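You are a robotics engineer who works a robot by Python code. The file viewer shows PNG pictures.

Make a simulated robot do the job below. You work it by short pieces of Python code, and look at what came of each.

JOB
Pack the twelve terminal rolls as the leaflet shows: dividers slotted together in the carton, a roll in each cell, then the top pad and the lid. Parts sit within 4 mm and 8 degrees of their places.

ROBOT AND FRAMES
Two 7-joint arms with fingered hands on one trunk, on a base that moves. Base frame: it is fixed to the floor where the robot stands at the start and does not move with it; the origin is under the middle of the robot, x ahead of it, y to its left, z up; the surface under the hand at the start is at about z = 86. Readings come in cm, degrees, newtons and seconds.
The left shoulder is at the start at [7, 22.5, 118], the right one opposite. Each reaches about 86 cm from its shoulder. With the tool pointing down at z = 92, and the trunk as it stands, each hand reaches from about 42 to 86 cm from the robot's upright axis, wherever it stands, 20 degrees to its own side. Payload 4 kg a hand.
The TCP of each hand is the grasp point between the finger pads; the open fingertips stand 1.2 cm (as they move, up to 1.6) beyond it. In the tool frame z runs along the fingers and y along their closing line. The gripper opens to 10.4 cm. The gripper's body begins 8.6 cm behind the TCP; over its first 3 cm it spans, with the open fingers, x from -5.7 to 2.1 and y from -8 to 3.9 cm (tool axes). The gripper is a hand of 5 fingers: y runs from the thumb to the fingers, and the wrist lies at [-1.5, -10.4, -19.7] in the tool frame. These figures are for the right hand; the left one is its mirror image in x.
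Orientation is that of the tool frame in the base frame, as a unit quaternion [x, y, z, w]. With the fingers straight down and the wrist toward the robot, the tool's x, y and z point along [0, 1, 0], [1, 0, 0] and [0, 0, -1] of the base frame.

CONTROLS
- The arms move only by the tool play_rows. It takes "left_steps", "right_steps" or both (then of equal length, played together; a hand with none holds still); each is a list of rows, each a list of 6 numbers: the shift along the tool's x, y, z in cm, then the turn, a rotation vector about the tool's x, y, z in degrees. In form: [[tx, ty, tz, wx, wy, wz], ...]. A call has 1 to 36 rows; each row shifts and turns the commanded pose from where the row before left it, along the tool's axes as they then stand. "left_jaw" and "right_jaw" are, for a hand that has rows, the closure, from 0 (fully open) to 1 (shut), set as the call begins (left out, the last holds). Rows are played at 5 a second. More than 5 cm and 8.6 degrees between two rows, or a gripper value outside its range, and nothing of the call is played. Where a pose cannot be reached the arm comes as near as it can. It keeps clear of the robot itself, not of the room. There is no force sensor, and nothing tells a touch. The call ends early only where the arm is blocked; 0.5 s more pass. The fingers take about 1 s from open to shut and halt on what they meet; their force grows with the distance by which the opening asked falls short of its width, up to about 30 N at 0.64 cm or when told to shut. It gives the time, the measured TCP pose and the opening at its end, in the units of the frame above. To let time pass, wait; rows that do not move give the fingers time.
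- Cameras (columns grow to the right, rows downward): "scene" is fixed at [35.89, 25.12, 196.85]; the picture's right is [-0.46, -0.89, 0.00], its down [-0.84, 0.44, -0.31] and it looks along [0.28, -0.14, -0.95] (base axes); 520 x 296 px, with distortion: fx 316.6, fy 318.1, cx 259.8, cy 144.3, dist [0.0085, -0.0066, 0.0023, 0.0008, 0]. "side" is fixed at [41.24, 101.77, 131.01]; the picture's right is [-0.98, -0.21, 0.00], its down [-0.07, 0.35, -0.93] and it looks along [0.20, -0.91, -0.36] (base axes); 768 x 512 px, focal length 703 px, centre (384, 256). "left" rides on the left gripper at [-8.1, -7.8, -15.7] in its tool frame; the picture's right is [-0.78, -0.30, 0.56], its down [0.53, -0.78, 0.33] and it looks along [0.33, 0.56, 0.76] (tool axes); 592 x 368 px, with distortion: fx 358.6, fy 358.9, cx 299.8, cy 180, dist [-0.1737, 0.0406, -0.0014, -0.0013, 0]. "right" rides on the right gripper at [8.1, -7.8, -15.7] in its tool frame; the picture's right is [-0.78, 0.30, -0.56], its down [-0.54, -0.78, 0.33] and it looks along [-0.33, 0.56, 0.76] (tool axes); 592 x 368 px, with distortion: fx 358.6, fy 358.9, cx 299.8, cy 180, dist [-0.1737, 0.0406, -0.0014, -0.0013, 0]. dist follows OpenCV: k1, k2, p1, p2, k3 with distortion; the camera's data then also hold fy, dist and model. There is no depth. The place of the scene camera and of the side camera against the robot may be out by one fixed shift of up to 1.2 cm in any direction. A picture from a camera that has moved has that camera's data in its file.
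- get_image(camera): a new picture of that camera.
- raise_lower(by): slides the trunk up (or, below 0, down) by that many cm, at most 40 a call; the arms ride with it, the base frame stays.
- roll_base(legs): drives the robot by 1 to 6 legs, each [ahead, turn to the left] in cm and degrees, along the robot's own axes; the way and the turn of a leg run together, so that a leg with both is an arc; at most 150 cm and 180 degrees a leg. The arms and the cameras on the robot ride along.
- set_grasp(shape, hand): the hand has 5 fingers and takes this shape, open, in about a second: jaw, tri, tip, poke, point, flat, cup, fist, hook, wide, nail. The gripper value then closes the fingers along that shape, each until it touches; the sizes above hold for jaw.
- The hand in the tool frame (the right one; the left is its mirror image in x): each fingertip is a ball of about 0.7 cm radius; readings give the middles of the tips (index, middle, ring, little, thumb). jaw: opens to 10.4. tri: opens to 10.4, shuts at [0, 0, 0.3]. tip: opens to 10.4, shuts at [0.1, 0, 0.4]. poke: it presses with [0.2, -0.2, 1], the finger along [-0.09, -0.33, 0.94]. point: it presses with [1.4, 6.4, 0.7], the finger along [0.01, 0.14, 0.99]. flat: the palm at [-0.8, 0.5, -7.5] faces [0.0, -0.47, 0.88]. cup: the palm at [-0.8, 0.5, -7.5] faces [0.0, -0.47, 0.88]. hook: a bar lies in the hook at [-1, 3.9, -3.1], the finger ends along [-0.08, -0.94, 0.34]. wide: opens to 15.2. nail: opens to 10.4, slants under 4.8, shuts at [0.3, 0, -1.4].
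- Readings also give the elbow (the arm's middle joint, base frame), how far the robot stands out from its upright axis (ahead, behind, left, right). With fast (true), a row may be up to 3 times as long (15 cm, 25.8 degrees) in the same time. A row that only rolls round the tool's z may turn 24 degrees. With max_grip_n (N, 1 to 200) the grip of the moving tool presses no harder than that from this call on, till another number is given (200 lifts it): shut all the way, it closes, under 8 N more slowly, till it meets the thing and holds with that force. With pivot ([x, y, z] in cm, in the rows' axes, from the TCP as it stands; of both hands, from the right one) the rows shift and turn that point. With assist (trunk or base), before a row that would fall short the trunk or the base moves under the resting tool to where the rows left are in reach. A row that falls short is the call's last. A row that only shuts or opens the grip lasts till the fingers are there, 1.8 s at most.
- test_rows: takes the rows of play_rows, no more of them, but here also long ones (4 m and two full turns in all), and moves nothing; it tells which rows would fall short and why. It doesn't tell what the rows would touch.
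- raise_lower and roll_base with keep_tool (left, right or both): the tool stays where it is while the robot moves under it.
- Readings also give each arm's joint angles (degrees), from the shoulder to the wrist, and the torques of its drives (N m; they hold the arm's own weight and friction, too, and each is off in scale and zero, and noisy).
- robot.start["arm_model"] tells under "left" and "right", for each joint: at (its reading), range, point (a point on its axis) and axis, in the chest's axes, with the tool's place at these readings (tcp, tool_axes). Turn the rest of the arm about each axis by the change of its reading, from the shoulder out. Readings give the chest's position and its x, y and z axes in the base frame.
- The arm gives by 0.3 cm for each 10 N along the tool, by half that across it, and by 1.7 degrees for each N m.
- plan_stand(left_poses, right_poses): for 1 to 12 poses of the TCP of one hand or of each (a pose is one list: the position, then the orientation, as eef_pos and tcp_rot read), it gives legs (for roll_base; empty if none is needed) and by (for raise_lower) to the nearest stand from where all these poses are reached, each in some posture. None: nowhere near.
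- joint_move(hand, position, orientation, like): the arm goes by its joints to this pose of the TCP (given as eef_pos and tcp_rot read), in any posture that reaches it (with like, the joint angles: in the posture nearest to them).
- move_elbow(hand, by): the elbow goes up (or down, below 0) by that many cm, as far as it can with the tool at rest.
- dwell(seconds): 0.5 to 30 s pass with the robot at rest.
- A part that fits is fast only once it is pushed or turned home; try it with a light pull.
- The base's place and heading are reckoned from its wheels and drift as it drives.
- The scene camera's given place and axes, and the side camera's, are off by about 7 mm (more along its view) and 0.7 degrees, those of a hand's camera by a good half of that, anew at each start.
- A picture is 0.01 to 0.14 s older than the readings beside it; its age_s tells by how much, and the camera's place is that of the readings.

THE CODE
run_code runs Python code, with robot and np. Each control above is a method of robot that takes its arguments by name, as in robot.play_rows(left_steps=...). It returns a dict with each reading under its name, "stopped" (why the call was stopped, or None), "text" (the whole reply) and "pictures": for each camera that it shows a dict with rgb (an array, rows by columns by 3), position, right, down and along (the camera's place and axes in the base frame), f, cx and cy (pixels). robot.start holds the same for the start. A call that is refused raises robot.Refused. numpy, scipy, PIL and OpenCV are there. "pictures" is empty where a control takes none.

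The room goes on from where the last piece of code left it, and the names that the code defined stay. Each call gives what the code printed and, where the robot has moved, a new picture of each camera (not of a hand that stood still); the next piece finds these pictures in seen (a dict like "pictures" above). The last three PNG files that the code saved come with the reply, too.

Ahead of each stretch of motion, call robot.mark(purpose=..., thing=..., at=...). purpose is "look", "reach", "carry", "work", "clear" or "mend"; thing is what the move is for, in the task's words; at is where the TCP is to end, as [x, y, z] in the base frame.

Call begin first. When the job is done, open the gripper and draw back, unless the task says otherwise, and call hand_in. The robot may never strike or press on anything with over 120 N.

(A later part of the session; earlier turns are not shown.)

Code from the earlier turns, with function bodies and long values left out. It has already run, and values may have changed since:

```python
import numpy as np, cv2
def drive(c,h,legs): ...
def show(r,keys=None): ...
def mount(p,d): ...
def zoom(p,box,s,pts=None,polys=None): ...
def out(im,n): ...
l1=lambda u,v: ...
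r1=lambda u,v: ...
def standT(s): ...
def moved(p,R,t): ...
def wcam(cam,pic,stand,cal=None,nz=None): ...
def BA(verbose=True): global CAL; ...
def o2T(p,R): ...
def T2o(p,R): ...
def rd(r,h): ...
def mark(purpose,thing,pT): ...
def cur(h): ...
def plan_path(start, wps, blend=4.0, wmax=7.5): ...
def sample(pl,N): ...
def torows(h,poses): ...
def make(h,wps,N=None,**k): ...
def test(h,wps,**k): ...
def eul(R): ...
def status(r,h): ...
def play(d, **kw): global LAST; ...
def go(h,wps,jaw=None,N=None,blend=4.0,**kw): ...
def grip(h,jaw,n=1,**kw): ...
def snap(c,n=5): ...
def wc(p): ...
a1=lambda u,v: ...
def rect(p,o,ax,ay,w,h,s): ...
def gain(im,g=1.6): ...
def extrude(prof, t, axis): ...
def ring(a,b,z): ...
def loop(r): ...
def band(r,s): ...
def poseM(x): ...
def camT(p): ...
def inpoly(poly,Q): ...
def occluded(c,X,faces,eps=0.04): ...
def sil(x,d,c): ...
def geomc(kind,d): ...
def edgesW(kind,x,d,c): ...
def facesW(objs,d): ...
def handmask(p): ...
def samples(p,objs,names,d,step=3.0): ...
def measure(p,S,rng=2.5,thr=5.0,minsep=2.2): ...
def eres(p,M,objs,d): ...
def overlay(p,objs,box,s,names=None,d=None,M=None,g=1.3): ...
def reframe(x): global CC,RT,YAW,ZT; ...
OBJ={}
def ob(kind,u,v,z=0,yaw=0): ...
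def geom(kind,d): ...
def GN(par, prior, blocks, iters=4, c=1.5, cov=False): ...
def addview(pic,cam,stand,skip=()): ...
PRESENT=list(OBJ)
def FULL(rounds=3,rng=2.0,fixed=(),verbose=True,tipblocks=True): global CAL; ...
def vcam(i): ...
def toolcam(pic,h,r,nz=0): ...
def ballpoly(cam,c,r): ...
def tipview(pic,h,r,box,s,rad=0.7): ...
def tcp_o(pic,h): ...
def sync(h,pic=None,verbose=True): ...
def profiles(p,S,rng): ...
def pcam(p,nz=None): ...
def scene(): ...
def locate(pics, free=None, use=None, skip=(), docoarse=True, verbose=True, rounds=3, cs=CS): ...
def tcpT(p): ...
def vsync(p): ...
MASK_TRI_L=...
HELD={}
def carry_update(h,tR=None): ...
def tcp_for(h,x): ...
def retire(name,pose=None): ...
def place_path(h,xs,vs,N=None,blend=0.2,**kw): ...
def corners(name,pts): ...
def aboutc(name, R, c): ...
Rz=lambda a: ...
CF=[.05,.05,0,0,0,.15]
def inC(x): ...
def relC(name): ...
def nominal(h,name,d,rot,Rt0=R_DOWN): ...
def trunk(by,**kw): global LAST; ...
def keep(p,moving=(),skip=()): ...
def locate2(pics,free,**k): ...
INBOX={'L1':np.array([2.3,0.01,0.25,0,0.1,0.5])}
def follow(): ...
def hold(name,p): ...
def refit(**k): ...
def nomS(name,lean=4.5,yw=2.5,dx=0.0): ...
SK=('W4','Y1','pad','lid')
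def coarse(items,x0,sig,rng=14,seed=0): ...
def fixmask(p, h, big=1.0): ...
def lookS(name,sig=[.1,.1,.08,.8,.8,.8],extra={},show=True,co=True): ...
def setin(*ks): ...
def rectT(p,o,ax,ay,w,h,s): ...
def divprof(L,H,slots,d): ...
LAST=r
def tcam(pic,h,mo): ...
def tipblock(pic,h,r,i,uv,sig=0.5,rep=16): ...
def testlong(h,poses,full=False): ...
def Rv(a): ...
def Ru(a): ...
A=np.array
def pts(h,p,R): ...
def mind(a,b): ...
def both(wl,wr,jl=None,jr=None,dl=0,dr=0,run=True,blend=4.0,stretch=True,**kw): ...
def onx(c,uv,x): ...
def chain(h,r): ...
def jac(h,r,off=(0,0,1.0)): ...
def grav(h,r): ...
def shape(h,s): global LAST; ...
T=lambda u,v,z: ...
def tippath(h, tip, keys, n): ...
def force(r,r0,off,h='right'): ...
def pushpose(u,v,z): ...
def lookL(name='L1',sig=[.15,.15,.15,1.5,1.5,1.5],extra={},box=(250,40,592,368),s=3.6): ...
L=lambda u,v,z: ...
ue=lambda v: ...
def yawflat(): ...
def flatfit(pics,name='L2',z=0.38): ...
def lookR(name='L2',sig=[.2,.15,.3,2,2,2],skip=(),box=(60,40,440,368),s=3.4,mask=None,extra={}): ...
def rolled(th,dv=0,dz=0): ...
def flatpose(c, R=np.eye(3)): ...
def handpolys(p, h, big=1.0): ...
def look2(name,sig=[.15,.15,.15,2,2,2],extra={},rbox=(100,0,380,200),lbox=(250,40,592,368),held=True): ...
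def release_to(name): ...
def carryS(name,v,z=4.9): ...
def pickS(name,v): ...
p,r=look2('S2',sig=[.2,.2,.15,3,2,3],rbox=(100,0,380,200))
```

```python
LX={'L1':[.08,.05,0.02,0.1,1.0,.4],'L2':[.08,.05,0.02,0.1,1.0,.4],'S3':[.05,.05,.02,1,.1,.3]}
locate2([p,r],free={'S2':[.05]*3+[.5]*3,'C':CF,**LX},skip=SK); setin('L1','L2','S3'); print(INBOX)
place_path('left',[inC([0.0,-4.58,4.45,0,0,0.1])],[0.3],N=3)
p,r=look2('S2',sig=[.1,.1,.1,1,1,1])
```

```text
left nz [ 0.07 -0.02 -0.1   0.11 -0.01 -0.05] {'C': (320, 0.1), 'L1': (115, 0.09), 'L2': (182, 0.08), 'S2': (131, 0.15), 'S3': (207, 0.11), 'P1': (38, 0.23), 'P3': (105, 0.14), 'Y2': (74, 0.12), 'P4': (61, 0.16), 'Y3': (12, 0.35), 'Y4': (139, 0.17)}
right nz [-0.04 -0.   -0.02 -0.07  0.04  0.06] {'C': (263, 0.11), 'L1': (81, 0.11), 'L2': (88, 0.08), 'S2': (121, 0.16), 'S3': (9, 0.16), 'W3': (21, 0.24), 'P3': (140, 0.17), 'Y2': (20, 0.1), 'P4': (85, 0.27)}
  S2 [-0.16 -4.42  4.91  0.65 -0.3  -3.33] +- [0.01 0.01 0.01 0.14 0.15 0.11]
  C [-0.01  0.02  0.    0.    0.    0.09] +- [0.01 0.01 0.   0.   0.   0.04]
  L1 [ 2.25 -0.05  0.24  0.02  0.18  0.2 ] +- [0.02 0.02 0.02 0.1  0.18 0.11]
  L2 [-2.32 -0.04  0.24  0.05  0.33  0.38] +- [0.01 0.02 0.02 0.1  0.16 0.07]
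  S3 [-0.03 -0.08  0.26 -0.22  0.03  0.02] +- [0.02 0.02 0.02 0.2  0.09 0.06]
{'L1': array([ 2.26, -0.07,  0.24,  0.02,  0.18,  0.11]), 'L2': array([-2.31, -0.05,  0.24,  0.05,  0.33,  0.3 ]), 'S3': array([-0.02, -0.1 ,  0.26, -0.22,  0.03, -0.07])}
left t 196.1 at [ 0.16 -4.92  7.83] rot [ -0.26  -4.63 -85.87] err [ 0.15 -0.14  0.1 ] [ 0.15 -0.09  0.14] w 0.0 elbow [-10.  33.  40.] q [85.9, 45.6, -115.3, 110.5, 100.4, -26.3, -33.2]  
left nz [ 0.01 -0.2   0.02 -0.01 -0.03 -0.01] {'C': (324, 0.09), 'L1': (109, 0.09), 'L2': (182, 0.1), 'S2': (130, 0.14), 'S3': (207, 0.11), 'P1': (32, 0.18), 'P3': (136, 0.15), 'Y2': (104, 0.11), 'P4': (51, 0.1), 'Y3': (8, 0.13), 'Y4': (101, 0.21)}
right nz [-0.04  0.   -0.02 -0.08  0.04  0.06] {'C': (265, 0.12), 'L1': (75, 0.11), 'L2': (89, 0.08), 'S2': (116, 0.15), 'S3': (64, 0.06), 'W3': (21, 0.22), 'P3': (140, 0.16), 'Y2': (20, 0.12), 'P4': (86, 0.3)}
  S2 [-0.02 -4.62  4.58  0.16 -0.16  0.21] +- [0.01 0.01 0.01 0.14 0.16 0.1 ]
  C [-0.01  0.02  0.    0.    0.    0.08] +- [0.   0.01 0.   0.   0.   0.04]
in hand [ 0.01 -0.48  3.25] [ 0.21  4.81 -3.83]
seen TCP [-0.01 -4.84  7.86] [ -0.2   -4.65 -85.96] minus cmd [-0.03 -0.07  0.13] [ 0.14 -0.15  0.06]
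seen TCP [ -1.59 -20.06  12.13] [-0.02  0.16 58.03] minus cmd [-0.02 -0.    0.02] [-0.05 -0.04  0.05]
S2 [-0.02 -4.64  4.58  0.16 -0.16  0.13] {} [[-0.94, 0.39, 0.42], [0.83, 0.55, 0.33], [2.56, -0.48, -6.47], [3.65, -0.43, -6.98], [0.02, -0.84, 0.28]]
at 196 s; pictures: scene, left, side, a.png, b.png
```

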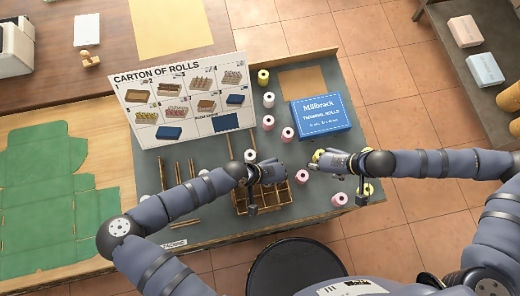

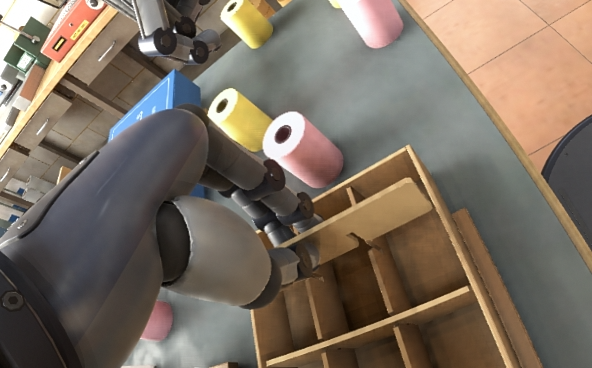

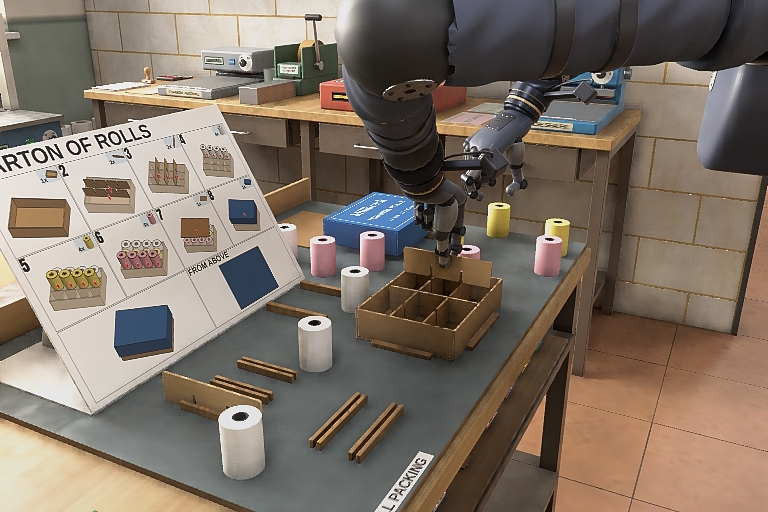

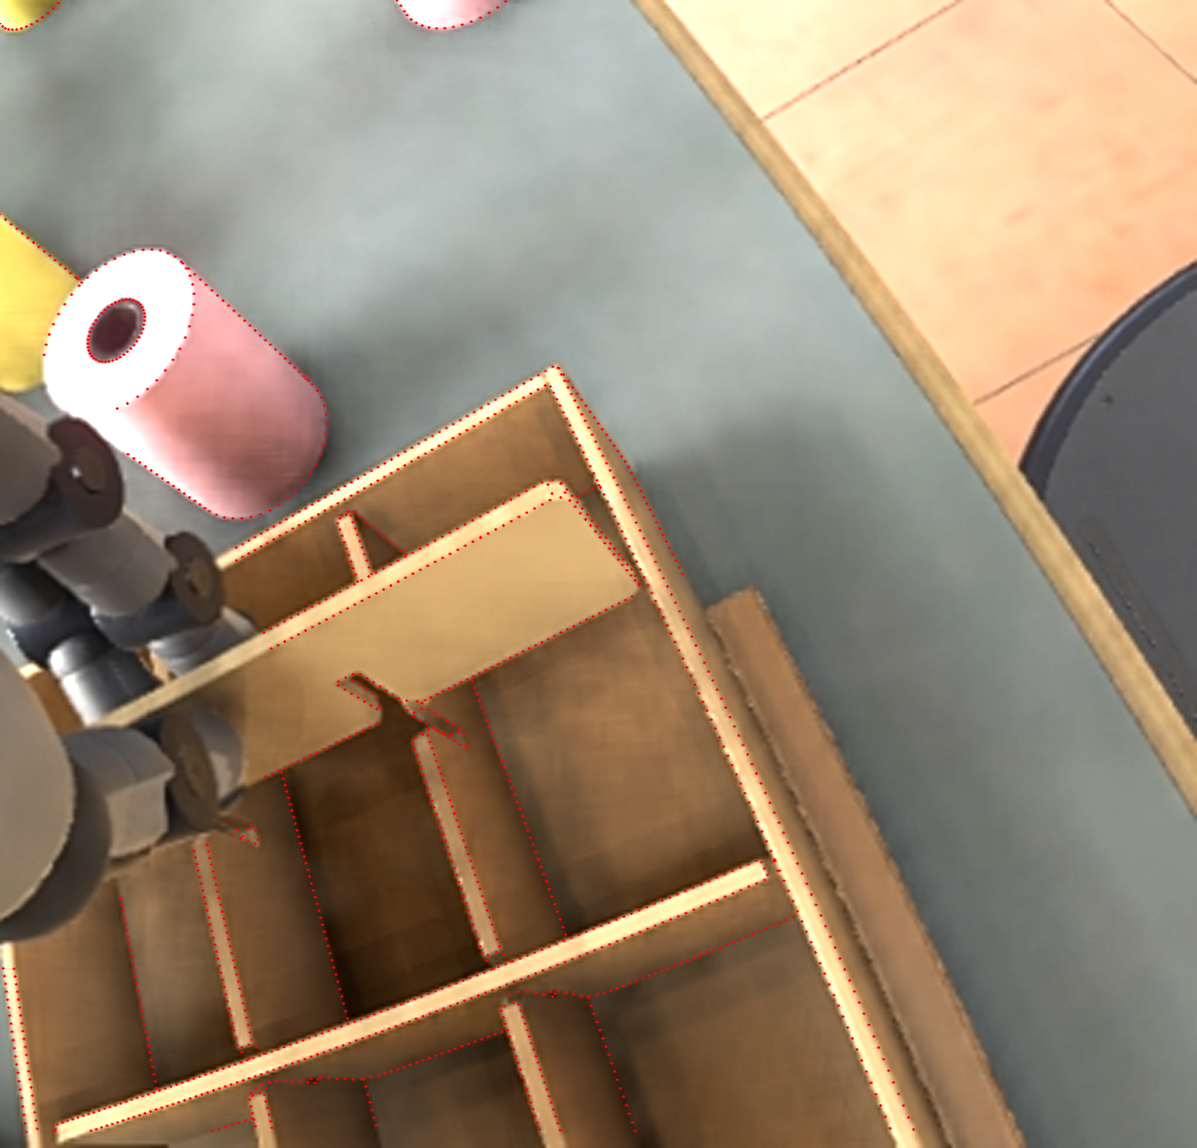

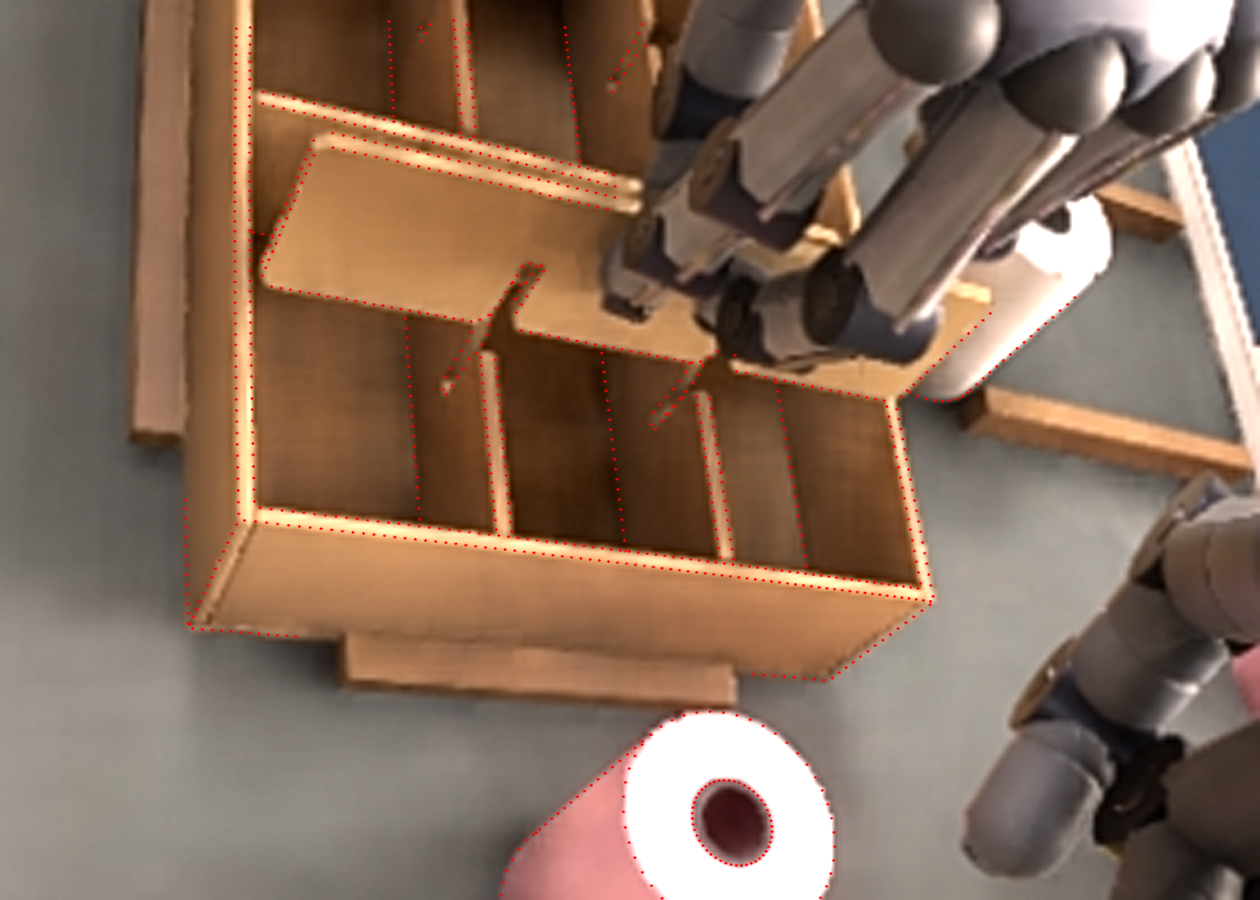

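```python
follow()
place_path('left',[inC([0.0,-4.63,3.7,0,0,0.05]),inC([0.0,-4.63,2.35,0,0,0.05])],[0.3,0.45])
p,r=look2('S2',sig=[.1,.1,.15,1,1,1])
```

```text
left t 197.8 at [ 0.24 -4.71  5.48] rot [ -0.14  -4.62 -85.99] err [ 0.22  0.11 -0.15] [ 0.2  -0.22  0.05] w 0.0 elbow [-10.  32.  39.] q [82.6, 44.8, -115.3, 108.2, 99.7, -24.8, -35.1]  
left nz [ 0.19 -0.03 -0.1   0.    0.02 -0.05] {'C': (333, 0.1), 'L1': (87, 0.11), 'L2': (202, 0.08), 'S2': (114, 0.17), 'S3': (236, 0.11), 'P1': (6, 0.17), 'P3': (132, 0.16), 'Y2': (99, 0.12), 'P4': (33, 0.17), 'Y4': (46, 0.35)}
right nz [-0.04 -0.02 -0.01 -0.1   0.06  0.08] {'C': (254, 0.11), 'L1': (52, 0.13), 'L2': (84, 0.1), 'S2': (83, 0.14), 'S3': (59, 0.07), 'W3': (13, 0.15), 'P3': (140, 0.15), 'Y2': (20, 0.06), 'P4': (85, 0.3)}
  S2 [-0.02 -4.54  2.23  0.33 -0.1   0.13] +- [0.02 0.01 0.02 0.15 0.21 0.13]
  C [-0.01  0.01  0.    0.    0.    0.02] +- [0.   0.01 0.   0.   0.   0.04]
in hand [ 0.01 -0.49  3.24] [ 0.21  4.89 -3.87]
seen TCP [-0.   -4.77  5.5 ] [ -0.25  -4.55 -85.99] minus cmd [-0.02  0.06 -0.13] [ 0.25 -0.1   0.04]
seen TCP [ -1.57 -20.05  12.1 ] [-0.01  0.17 57.99] minus cmd [ 0.02  0.   -0.02] [-0.01  0.01 -0.03]
S2 [-0.01 -4.55  2.23  0.33 -0.1   0.11] {} [[-0.94, 0.39, 0.42], [0.83, 0.55, 0.33], [2.56, -0.48, -6.47], [3.65, -0.43, -6.98], [0.02, -0.84, 0.28]]
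at 198 s; pictures: scene, left, side, a.png, b.png
```

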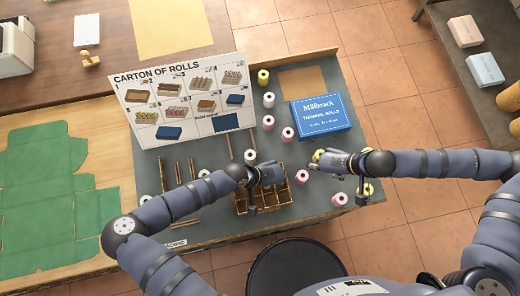

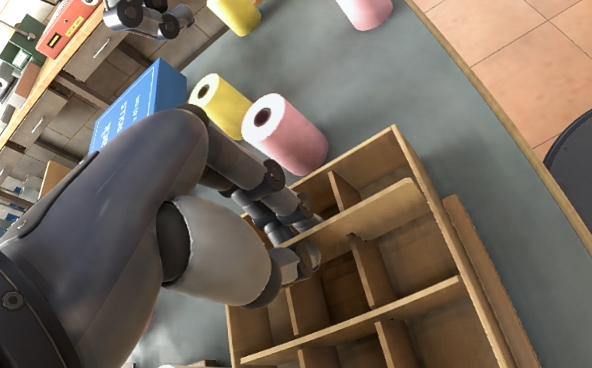

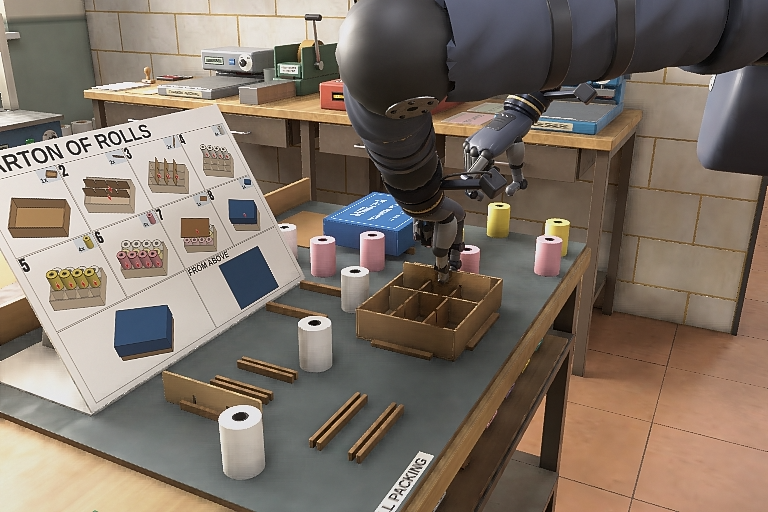

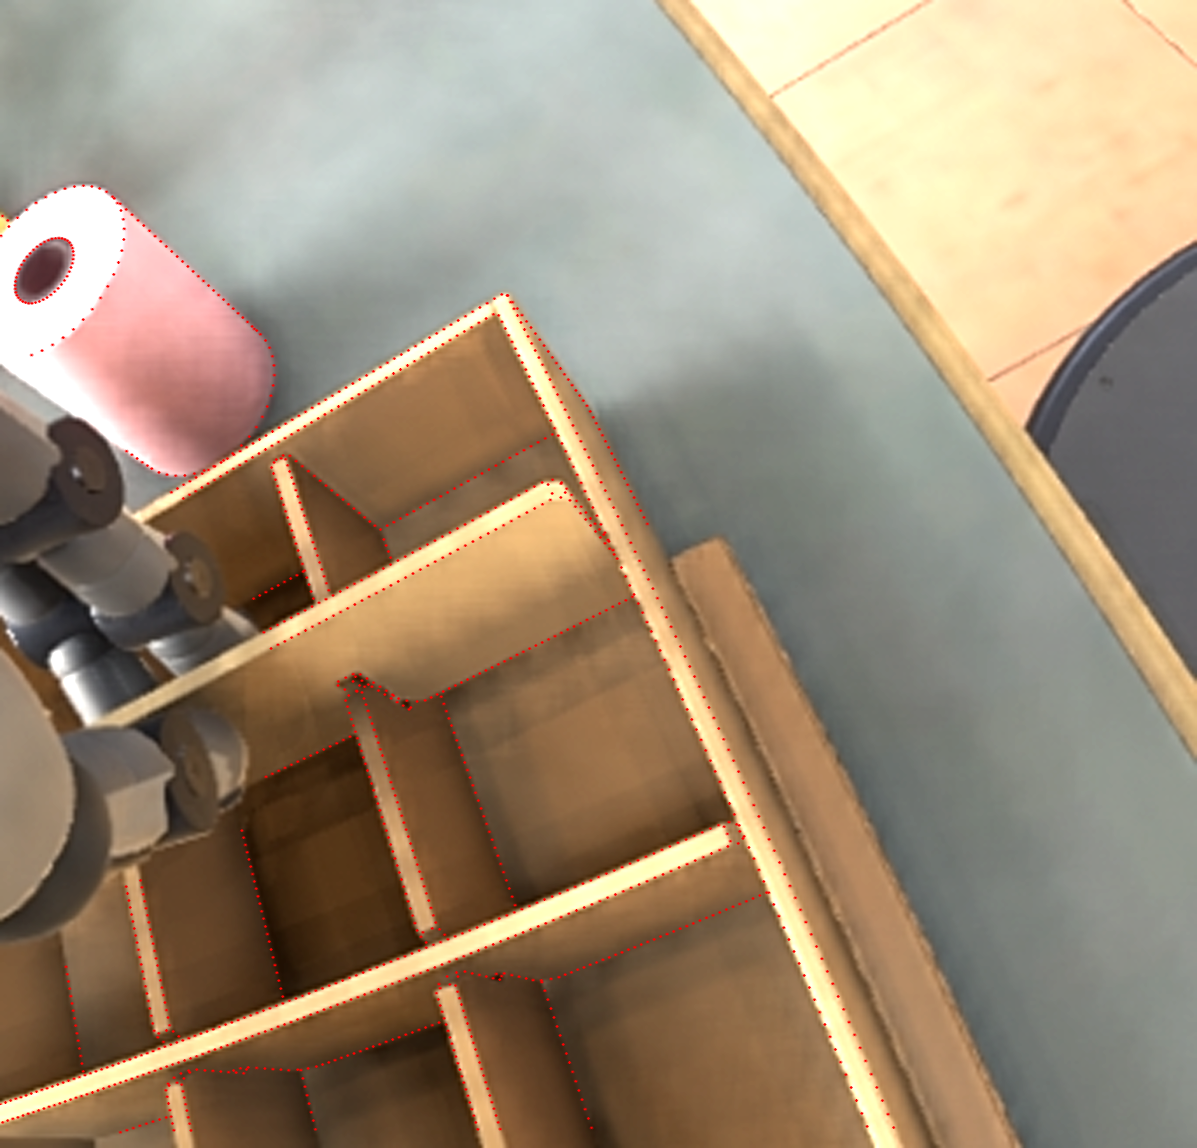

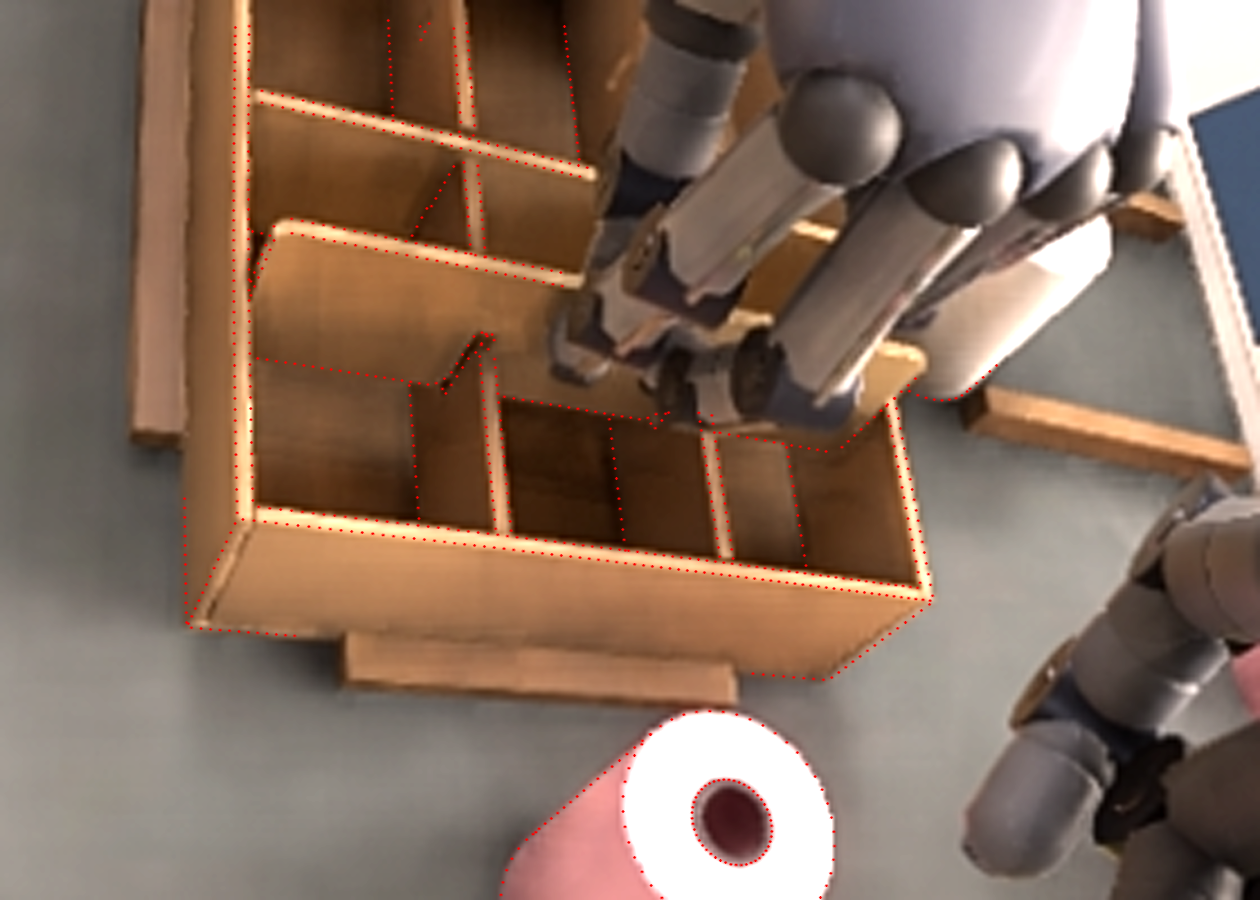

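```python
follow()
place_path('left',[inC([0.0,-4.62,1.6,0,0,0.05]),inC([0.0,-4.62,0.2,0,0,0.05])],[0.25,0.4])
p,r=look2('S2',sig=[.1,.1,.15,1,1,1])
```

```text
left t 199.5 at [ 0.22 -4.84  3.51] rot [ -0.93  -4.92 -85.85] err [ 0.2  -0.02  0.03] [-0.08  0.54  0.15] w 0.0 elbow [-10.  32.  37.] q [79.2, 43.9, -114.3, 105.4, 101.3, -24.2, -38.6]  
left nz [ 0.06 -0.25  0.02  0.01  0.01 -0.02] {'C': (342, 0.13), 'L1': (48, 0.19), 'L2': (235, 0.07), 'S2': (82, 0.12), 'S3': (251, 0.1), 'P3': (128, 0.19), 'Y2': (111, 0.15), 'P4': (20, 0.07), 'Y4': (35, 0.16)}
right nz [-0.02 -0.01 -0.02 -0.09 -0.    0.04] {'C': (254, 0.12), 'L1': (25, 0.11), 'L2': (100, 0.12), 'S2': (75, 0.09), 'S3': (65, 0.07), 'P3': (140, 0.15), 'Y2': (20, 0.12), 'P4': (86, 0.29)}
  S2 [ 0.02 -4.62  0.3   0.13  0.23  0.1 ] +- [0.02 0.01 0.02 0.27 0.23 0.16]
  C [-0.01  0.02  0.    0.    0.    0.1 ] +- [0.   0.01 0.   0.   0.   0.04]
in hand [ 0.04 -0.52  3.22] [ 0.43  5.07 -3.94]
seen TCP [ 0.05 -4.87  3.55] [ -0.83  -4.91 -85.91] minus cmd [ 0.03 -0.05  0.08] [-0.06  0.44  0.1 ]
seen TCP [ -1.58 -20.05  12.12] [ 0.01  0.2  58.04] minus cmd [-0.01  0.    0.02] [-0.01  0.04  0.05]
S2 [ 0.03 -4.64  0.3   0.13  0.23 -0.01] {} [[-0.94, 0.39, 0.42], [0.83, 0.55, 0.33], [2.56, -0.48, -6.47], [3.65, -0.43, -6.98], [0.02, -0.84, 0.28]]
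at 200 s; pictures: scene, left, side, a.png, b.png
```

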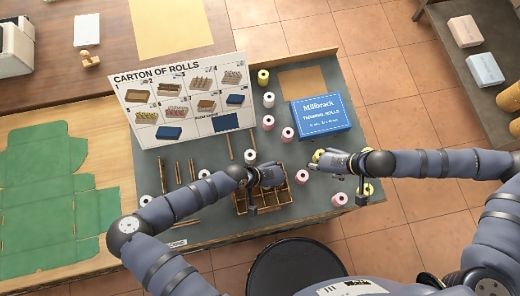

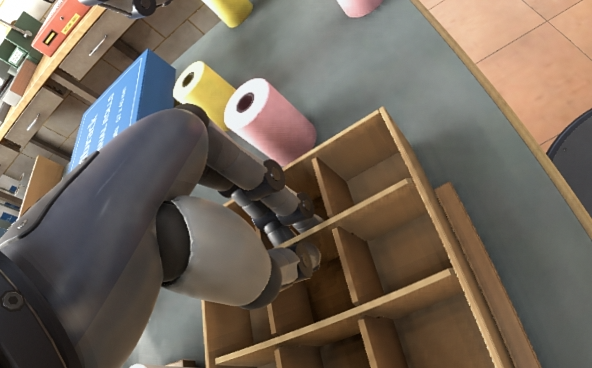

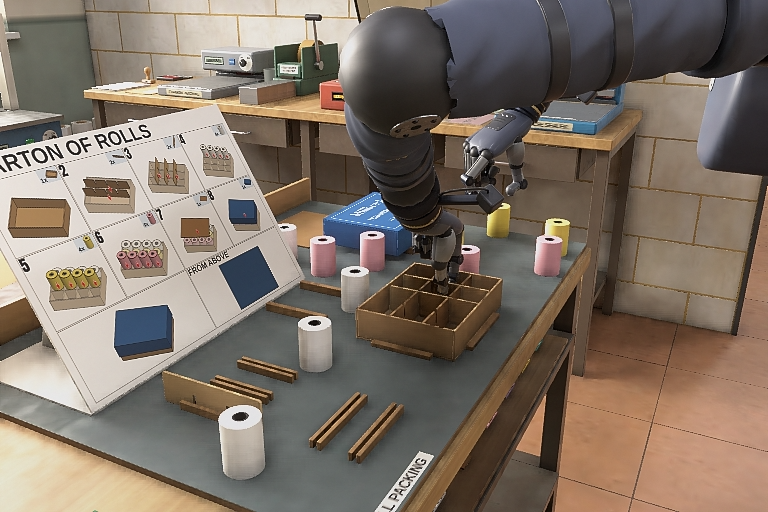

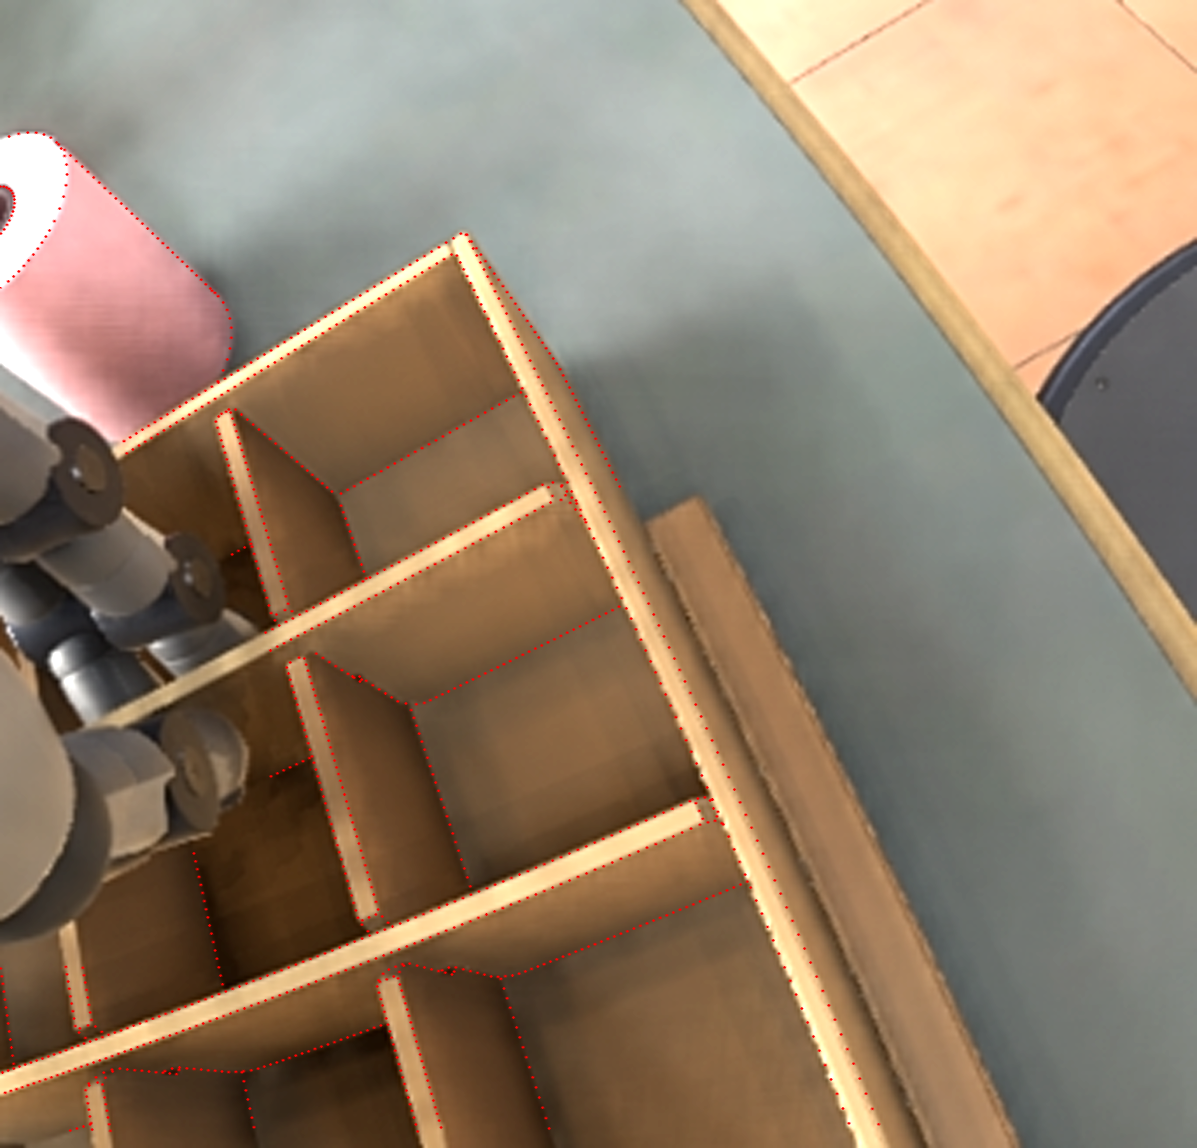

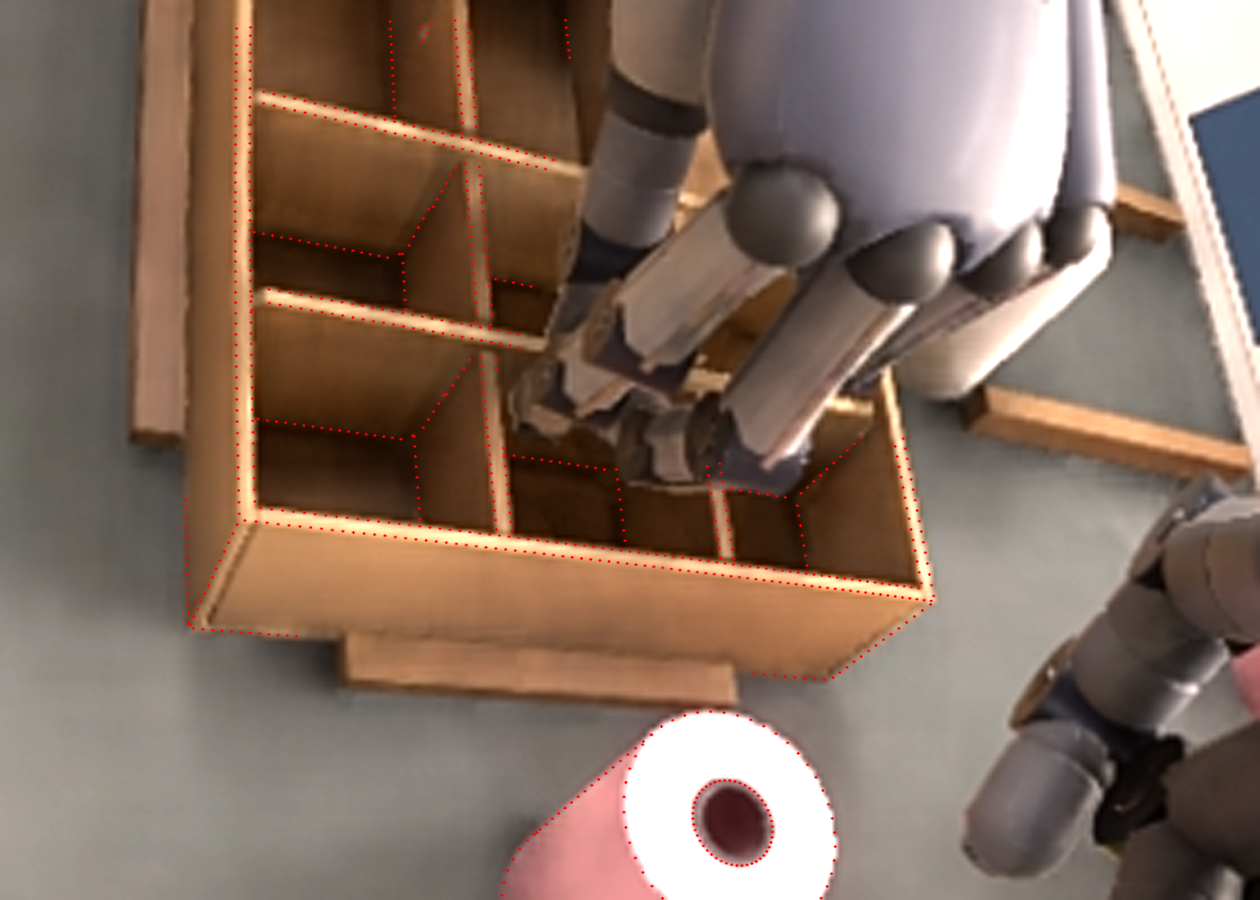

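```python
OBJ['S2']=('S',inC([0.02,-4.64,0.25,0,0,0])); setin('S2')
H0=HELD['left']; nomS('S1',lean=4.5,yw=-0.5); pg,Rg=tcp_for('left',OBJ['S1'][1]); p0,R0=cur('left')
t=testlong('left',[(p0+[0,0,6],R0),(pg+[0,0,6.2],Rg),(pg,Rg),(pg+[0,0,8],Rg)],full=True)
print([ (j['range']) for j in robot.start['arm_model']['left']['joints']] if 'joints' in robot.start['arm_model']['left'] else robot.start['arm_model']['left'])
```

```text
every row is in reach
left fingertips at the last pose, as now bent (base frame): [[72.7, 41.3, 97.7], [74.4, 40.7, 97.8], [76.4, 41.8, 104.6], [77.5, 41.6, 105.1], [73.9, 42.3, 97.7]]
{'at': [42.88, 69.91, -5.96, 121.3, 72.9, -100.48, 31.83], 'range': [[-66.0, 170.0], [-23.0, 147.0], [-147.0, 147.0], [2.0, 144.0], [-164.0, 164.0], [-115.0, 115.0], [-172.0, 172.0]], 'point': [[6.98, 15.48, 0.01], [6.98, 22.48, 0.01], [9.29, 31.78, -2.48], [16.29, 53.4, -7.08], [23.05, 49.83, -0.45], [34.81, 38.9, 13.21], [38.11, 38.9, 8.82]], 'axis': [[0.0, -1.0, -0.0001], [0.7326, -0.0001, 0.6806], [-0.2339, -0.9392, 0.2516], [0.5597, -0.3416, -0.755], [-0.5579, 0.5184, -0.6481], [-0.4212, -0.8497, -0.3172], [-0.6017, 0.0001, 0.7987]], 'slides': [False, False, False, False, False, False, False], 'tcp': [45.25, 37.4, -6.52], 'tool_axes': [[0.0, 1.0, -0.0001], [1.0, 0.0, -0.0002], [-0.0002, -0.0001, -1.0]]}
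at 200 s; pictures: scene, side
```

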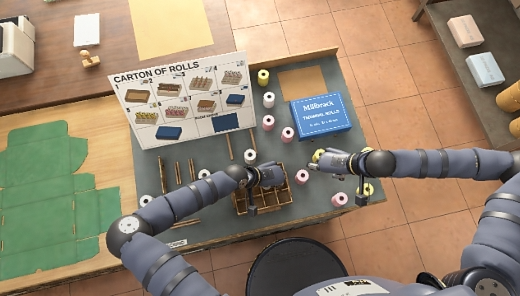

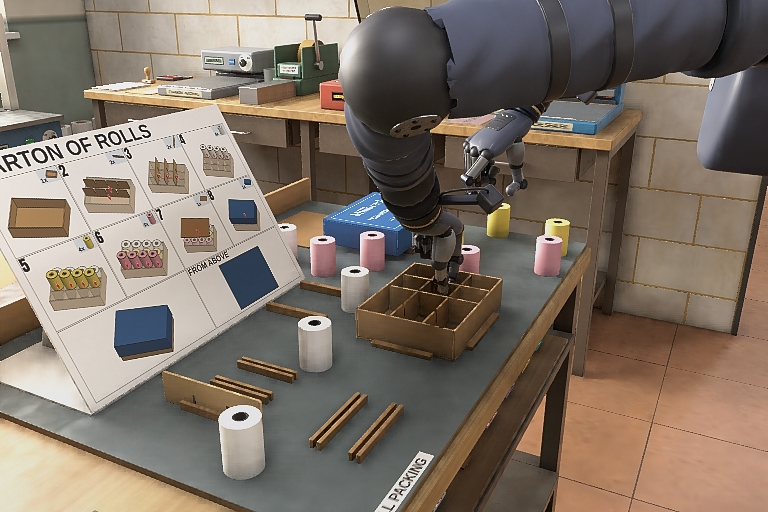

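```python
C0=OBJ['C'][1].copy()
p=release_to('S1'); OBJ['C']=('C',C0); follow()
```

```text
left t 201.3 at [ 0.21 -4.85  3.53] rot [ -0.81  -4.91 -85.85] err [ 0.16  0.02 -0.02] [-0.   -0.01  0.06] w 2.14 elbow [-10.  32.  37.] q [79.2, 43.9, -114.3, 105.4, 101.2, -24.2, -38.5]  
left t 205.1 at [11.99 32.06  5.53] rot [  0.21  -4.59 -89.12] err [-0.05  0.07  0.01] [-0.34 -0.23  0.36] w 2.14 elbow [-14.  36.  36.] q [70.2, 53.5, -94.5, 40.5, 139.4, -80.6, -113.1]  
left nz [-0.01 -0.03 -0.13 -0.02  0.02  0.06] {'C': (19, 0.3), 'S1': (116, 0.09), 'W1': (182, 0.19), 'W2': (162, 0.14), 'W3': (58, 0.09), 'P1': (139, 0.12), 'P2': (15, 0.12)}
  S1 [12.06 32.17  0.    0.17  0.   -0.01] +- [0.02 0.02 0.   0.19 0.   0.13]
  C [ 0.04 -0.04  0.    0.    0.   -0.03] +- [0.03 0.04 0.   0.   0.   0.14]
seen TCP [11.92 32.14  5.52] [  0.17  -4.45 -89.3 ] minus cmd [-0.12  0.15 -0.  ] [-0.2  -0.19  0.19]
at 205 s; pictures: scene, left, side, a.png
```

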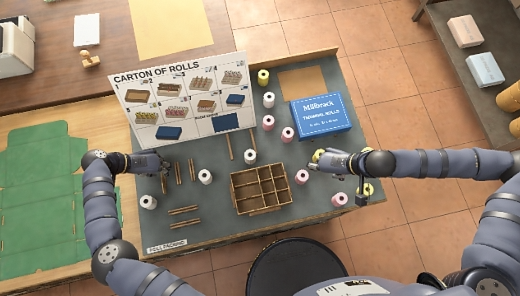

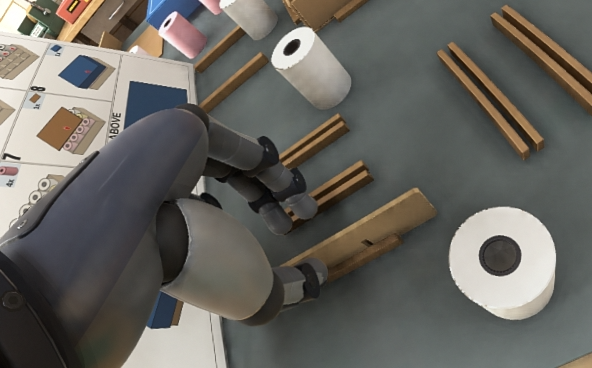

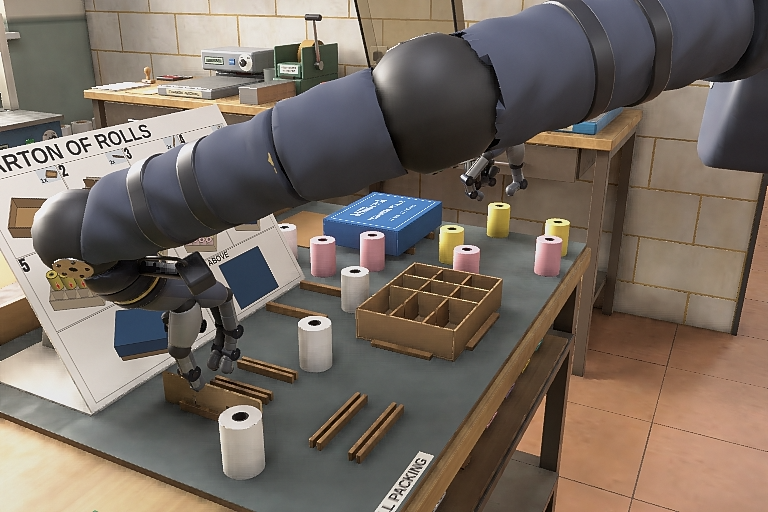

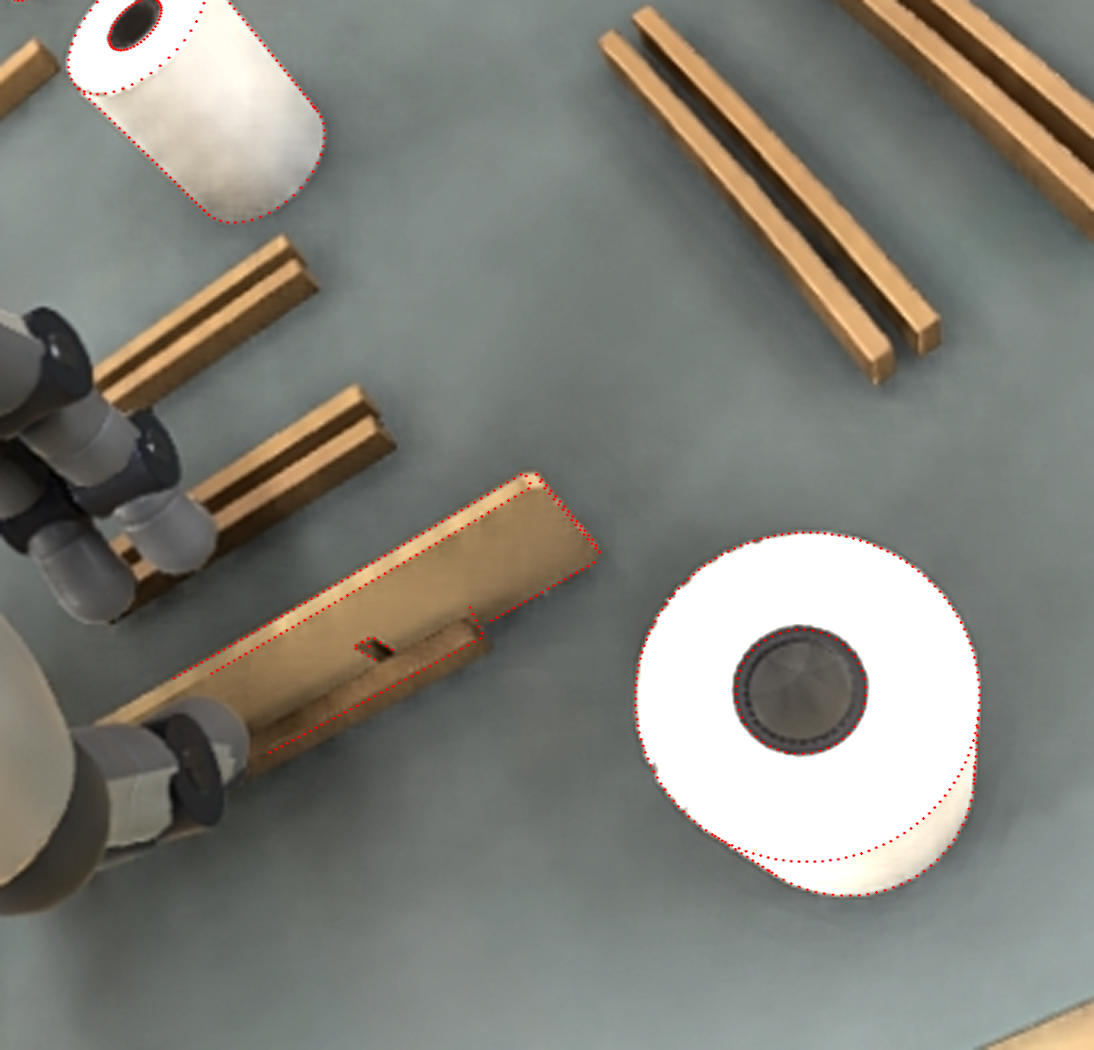

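```python
p=pickS('S1',4.5); OBJ['C']=('C',C0); follow()
```

```text
left t 205.9 at [12.12 32.02  3.19] rot [ -0.25  -4.42 -89.69] err [ 0.06 -0.15 -0.02] [-0.09  0.23 -0.19] w 2.14 elbow [-13.  34.  34.] q [67.3, 49.8, -93.5, 34.0, 139.6, -81.9, -116.4]  
left t 207.2 at [12.09 32.05  3.19] rot [ -0.25  -4.42 -89.69] err [ 0.03 -0.12 -0.02] [-0.09  0.23 -0.19] w 0.11 elbow [-13.  34.  34.] q [67.3, 49.8, -93.5, 34.0, 139.6, -81.9, -116.4]  
left nz [ 0.05 -0.04 -0.19 -0.04  0.05  0.12] {'C': (8, 0.34), 'S1': (80, 0.06), 'W1': (212, 0.16), 'W2': (166, 0.12), 'W3': (35, 0.09), 'P1': (106, 0.17), 'P2': (6, 0.1)}
  S1 [12.03 32.35 -0.05 -0.96  0.19 -0.57] +- [0.04 0.04 0.05 0.43 0.57 0.38]
  C [-0.03 -0.04  0.    0.    0.    0.07] +- [0.04 0.04 0.   0.   0.   0.14]
in hand [ 0.09 -0.44  3.24] [ 0.06  3.3  -0.84]
seen TCP [11.95 32.15  3.22] [ -0.28  -4.26 -89.71] minus cmd [-0.11 -0.02  0.01] [ 0.08  0.26 -0.22]
S1 [12.1  32.38 -0.05 -0.96  0.19 -0.64] {} [[-0.92, 0.54, 0.39], [0.91, 0.56, 0.34], [2.47, -0.73, -5.62], [3.59, -0.79, -6.38], [0.04, -0.83, 0.33]]
at 207 s; pictures: scene, left, side, a.png
```

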